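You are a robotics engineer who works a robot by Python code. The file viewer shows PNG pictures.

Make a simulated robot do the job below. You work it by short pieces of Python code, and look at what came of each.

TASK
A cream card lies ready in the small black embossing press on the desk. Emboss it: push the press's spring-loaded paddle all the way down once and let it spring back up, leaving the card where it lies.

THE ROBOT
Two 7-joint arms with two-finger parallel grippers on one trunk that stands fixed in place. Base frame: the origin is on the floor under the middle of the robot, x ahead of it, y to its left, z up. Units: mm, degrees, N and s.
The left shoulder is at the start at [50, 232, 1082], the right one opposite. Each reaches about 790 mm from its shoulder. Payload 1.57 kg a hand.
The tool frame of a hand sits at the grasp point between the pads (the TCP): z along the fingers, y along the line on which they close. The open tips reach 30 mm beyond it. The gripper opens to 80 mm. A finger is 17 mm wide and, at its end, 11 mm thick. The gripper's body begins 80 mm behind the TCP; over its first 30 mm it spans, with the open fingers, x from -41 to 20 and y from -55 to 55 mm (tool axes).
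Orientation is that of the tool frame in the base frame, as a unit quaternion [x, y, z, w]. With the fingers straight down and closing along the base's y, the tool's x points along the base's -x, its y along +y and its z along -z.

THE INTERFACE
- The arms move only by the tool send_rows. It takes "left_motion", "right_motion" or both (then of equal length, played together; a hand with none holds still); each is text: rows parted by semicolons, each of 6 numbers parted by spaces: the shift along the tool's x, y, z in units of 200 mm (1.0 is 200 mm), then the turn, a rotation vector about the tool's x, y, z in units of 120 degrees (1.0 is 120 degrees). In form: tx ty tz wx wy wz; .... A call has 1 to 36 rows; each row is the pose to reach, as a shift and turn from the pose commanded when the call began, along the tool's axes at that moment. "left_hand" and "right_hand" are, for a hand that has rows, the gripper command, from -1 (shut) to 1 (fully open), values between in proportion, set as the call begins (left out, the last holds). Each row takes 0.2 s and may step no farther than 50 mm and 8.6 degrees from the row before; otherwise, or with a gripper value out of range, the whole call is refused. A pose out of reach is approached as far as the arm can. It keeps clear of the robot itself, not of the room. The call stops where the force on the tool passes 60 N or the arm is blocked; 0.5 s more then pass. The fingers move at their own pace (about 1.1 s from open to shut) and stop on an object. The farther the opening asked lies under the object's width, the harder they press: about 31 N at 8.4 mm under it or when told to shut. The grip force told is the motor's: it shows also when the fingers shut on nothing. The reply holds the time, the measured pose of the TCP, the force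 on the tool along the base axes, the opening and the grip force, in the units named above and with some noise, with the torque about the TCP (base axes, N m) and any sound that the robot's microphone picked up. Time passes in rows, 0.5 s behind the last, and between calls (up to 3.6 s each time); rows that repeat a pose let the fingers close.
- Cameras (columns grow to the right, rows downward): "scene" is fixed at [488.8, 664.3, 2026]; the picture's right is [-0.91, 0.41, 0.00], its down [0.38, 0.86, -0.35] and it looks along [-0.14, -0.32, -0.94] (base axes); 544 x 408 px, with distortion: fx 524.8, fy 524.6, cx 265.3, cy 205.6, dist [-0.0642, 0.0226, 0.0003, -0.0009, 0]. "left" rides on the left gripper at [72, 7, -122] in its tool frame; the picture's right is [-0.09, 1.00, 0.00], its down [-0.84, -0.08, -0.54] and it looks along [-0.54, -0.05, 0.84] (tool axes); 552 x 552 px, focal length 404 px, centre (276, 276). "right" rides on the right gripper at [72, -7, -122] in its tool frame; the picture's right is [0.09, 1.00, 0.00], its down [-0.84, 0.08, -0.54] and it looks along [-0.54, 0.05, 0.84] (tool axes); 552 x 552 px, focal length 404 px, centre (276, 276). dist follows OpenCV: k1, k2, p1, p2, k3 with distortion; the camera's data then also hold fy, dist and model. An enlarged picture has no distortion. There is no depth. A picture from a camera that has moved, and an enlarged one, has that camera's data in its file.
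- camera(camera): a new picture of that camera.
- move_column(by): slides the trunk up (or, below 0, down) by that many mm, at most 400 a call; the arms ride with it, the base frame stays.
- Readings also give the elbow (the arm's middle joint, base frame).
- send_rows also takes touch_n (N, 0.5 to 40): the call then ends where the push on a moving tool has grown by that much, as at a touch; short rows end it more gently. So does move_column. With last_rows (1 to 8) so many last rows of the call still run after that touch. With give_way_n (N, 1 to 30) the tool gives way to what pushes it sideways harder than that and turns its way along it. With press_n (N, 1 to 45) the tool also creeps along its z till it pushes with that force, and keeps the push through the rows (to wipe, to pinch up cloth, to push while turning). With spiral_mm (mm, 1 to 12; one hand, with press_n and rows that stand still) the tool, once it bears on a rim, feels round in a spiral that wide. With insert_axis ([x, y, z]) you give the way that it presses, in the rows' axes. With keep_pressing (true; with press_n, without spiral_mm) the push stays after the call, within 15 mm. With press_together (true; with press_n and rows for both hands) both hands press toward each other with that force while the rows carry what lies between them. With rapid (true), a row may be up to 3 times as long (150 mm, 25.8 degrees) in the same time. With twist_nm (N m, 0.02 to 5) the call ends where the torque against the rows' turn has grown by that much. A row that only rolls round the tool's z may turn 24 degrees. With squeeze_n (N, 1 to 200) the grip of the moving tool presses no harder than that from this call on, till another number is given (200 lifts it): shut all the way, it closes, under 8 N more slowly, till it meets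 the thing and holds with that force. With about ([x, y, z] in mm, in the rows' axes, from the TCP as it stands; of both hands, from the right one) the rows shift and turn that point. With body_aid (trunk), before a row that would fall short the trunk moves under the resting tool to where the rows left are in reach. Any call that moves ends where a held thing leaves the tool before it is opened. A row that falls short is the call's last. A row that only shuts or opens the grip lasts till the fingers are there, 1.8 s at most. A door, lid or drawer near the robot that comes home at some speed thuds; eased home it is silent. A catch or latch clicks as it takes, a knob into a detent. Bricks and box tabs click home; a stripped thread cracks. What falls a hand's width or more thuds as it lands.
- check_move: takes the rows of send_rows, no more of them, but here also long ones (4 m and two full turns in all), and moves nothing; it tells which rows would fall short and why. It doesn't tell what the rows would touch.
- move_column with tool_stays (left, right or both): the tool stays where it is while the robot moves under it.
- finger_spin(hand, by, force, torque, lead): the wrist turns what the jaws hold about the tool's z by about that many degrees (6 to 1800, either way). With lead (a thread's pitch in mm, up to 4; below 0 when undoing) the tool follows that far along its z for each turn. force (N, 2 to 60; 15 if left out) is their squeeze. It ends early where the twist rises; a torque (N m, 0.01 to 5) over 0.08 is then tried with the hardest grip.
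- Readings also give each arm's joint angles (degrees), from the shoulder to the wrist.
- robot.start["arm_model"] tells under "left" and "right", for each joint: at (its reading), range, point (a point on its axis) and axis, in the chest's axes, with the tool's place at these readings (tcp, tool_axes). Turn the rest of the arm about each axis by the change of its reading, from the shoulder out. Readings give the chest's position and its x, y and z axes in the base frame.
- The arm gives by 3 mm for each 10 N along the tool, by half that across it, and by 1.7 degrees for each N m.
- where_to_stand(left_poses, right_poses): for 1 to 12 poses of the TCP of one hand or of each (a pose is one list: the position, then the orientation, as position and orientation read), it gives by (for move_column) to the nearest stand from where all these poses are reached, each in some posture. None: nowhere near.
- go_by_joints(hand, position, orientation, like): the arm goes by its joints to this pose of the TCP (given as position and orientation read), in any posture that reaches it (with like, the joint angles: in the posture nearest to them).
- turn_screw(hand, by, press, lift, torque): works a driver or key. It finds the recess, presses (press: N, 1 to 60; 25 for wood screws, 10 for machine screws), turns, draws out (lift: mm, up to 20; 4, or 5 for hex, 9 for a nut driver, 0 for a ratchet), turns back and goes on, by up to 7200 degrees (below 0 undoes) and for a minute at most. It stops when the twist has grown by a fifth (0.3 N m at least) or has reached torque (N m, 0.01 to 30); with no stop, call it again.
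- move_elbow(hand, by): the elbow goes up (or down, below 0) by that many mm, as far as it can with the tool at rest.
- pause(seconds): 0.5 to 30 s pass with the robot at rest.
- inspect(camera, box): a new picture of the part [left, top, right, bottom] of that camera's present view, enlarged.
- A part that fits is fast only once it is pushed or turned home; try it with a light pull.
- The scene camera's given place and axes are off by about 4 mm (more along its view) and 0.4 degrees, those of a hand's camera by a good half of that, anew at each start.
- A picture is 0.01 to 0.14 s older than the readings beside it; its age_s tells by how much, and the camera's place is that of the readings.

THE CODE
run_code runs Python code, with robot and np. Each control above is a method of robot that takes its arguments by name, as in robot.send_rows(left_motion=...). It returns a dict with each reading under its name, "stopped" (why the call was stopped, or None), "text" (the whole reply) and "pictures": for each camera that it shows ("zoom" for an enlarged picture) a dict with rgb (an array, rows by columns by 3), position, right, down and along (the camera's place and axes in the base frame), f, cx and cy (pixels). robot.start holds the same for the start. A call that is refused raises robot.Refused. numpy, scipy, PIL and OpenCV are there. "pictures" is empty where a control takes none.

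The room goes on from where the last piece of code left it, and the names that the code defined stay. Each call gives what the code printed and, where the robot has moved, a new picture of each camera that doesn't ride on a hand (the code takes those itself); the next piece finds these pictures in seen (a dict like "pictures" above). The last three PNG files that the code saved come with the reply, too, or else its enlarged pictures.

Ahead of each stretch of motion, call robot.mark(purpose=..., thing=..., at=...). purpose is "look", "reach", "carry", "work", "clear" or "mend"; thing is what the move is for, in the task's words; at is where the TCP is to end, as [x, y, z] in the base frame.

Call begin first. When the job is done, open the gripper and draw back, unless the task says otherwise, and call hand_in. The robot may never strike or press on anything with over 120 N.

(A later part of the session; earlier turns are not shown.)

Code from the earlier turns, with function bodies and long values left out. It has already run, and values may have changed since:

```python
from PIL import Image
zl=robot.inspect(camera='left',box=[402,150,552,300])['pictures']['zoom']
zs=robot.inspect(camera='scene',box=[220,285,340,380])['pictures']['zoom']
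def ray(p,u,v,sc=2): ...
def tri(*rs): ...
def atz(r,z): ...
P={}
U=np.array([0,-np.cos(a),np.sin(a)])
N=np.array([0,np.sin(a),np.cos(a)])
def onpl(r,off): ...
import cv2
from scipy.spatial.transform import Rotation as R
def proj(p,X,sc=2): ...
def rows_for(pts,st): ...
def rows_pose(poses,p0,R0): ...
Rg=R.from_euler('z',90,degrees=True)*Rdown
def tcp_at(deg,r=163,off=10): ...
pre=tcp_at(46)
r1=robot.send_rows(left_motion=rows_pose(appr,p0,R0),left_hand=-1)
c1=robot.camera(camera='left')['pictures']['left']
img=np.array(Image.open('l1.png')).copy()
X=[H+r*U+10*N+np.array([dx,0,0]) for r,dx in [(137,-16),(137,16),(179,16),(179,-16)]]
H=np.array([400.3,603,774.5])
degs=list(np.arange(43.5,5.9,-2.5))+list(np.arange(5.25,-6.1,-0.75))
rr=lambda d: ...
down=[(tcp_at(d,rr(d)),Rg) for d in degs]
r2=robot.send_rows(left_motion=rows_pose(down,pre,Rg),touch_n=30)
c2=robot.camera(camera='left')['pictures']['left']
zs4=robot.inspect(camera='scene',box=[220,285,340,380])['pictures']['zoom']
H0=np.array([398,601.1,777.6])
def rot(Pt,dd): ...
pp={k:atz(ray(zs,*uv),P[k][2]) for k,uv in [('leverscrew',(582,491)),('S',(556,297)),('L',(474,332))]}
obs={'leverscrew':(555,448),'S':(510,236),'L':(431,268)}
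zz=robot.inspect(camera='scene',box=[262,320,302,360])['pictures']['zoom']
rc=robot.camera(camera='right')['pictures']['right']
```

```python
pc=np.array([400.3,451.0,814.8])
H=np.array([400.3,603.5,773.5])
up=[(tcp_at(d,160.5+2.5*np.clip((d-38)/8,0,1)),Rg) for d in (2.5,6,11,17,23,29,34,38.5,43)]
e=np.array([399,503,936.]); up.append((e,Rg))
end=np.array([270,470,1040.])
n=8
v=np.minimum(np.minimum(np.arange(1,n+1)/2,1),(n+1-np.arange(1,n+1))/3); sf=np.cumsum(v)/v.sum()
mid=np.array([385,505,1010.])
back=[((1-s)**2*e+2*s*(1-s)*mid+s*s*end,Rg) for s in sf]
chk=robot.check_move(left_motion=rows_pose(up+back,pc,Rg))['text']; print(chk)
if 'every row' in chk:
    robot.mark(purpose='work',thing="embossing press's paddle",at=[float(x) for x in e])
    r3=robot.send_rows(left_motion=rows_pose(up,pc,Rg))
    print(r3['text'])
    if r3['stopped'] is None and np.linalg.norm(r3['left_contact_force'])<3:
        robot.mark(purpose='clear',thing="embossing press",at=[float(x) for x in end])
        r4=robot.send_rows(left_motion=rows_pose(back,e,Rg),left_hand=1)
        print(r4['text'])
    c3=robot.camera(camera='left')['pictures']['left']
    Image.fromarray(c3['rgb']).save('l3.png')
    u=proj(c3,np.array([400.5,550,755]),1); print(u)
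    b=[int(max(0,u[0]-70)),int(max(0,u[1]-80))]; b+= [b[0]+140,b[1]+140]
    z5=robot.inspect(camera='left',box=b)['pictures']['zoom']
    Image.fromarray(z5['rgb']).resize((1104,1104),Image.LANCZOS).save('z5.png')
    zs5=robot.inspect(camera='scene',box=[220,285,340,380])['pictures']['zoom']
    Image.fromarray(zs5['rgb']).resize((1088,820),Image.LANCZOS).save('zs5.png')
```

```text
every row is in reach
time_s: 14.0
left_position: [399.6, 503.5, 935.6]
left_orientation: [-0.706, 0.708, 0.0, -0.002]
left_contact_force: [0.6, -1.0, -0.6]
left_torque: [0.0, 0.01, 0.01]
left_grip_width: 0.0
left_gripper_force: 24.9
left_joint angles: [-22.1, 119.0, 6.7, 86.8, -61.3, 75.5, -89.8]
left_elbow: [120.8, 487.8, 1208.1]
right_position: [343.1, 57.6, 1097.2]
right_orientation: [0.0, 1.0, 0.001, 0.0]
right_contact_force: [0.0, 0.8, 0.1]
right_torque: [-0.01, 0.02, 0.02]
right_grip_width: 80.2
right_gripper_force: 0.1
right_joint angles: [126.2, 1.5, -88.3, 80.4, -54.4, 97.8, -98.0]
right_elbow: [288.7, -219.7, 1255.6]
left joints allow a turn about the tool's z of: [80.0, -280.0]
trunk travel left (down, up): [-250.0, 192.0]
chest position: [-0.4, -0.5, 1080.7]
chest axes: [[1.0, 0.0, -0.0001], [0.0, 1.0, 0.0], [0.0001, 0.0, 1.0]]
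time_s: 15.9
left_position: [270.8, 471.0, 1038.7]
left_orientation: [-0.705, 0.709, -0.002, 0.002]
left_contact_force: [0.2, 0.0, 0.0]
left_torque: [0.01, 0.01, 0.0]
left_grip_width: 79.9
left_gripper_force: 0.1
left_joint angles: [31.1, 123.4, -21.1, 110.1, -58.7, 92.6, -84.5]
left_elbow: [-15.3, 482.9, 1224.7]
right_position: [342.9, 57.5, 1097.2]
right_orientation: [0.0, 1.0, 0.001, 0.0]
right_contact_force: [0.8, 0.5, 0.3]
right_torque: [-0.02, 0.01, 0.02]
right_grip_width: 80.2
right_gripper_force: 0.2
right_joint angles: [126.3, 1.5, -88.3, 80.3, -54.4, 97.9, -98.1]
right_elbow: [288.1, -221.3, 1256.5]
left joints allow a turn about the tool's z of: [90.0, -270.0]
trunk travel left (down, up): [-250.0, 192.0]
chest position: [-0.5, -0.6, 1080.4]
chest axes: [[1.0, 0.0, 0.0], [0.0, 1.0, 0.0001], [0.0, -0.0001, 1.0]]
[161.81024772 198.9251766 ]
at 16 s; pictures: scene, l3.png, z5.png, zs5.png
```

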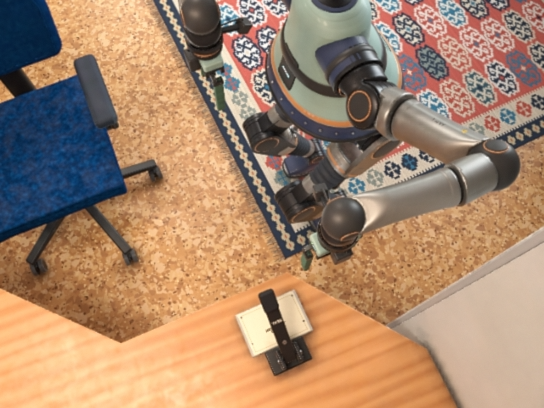

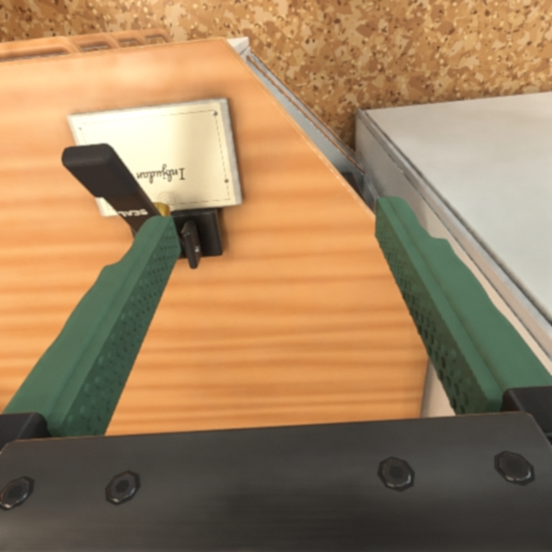

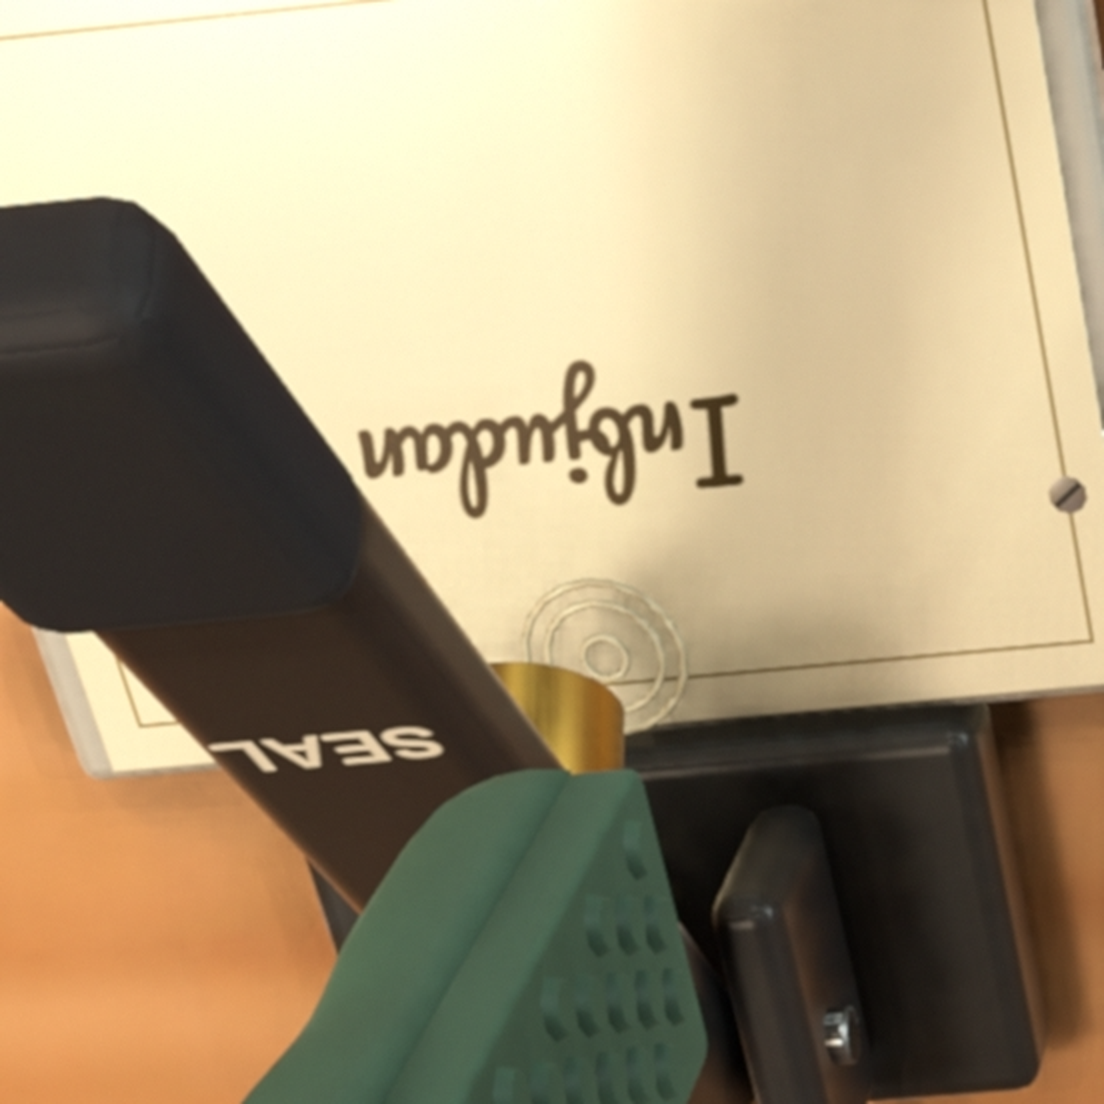

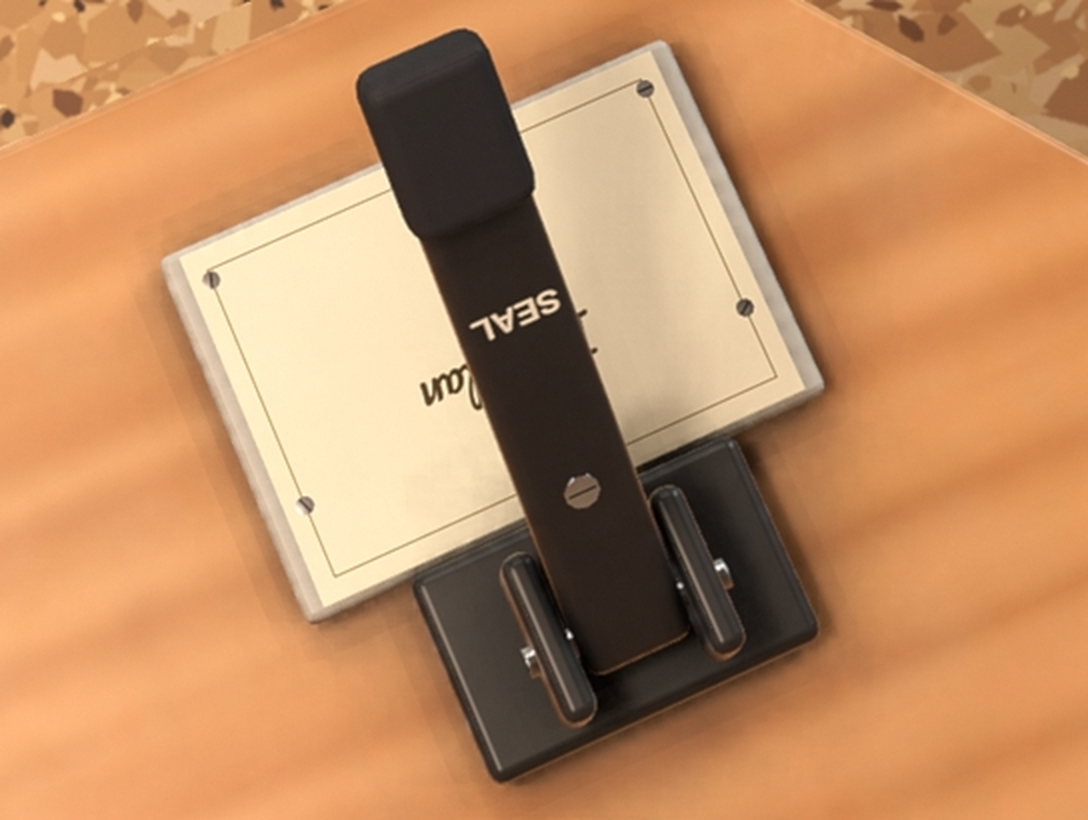

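Request:
hand_in()

```text
Handed in.
```

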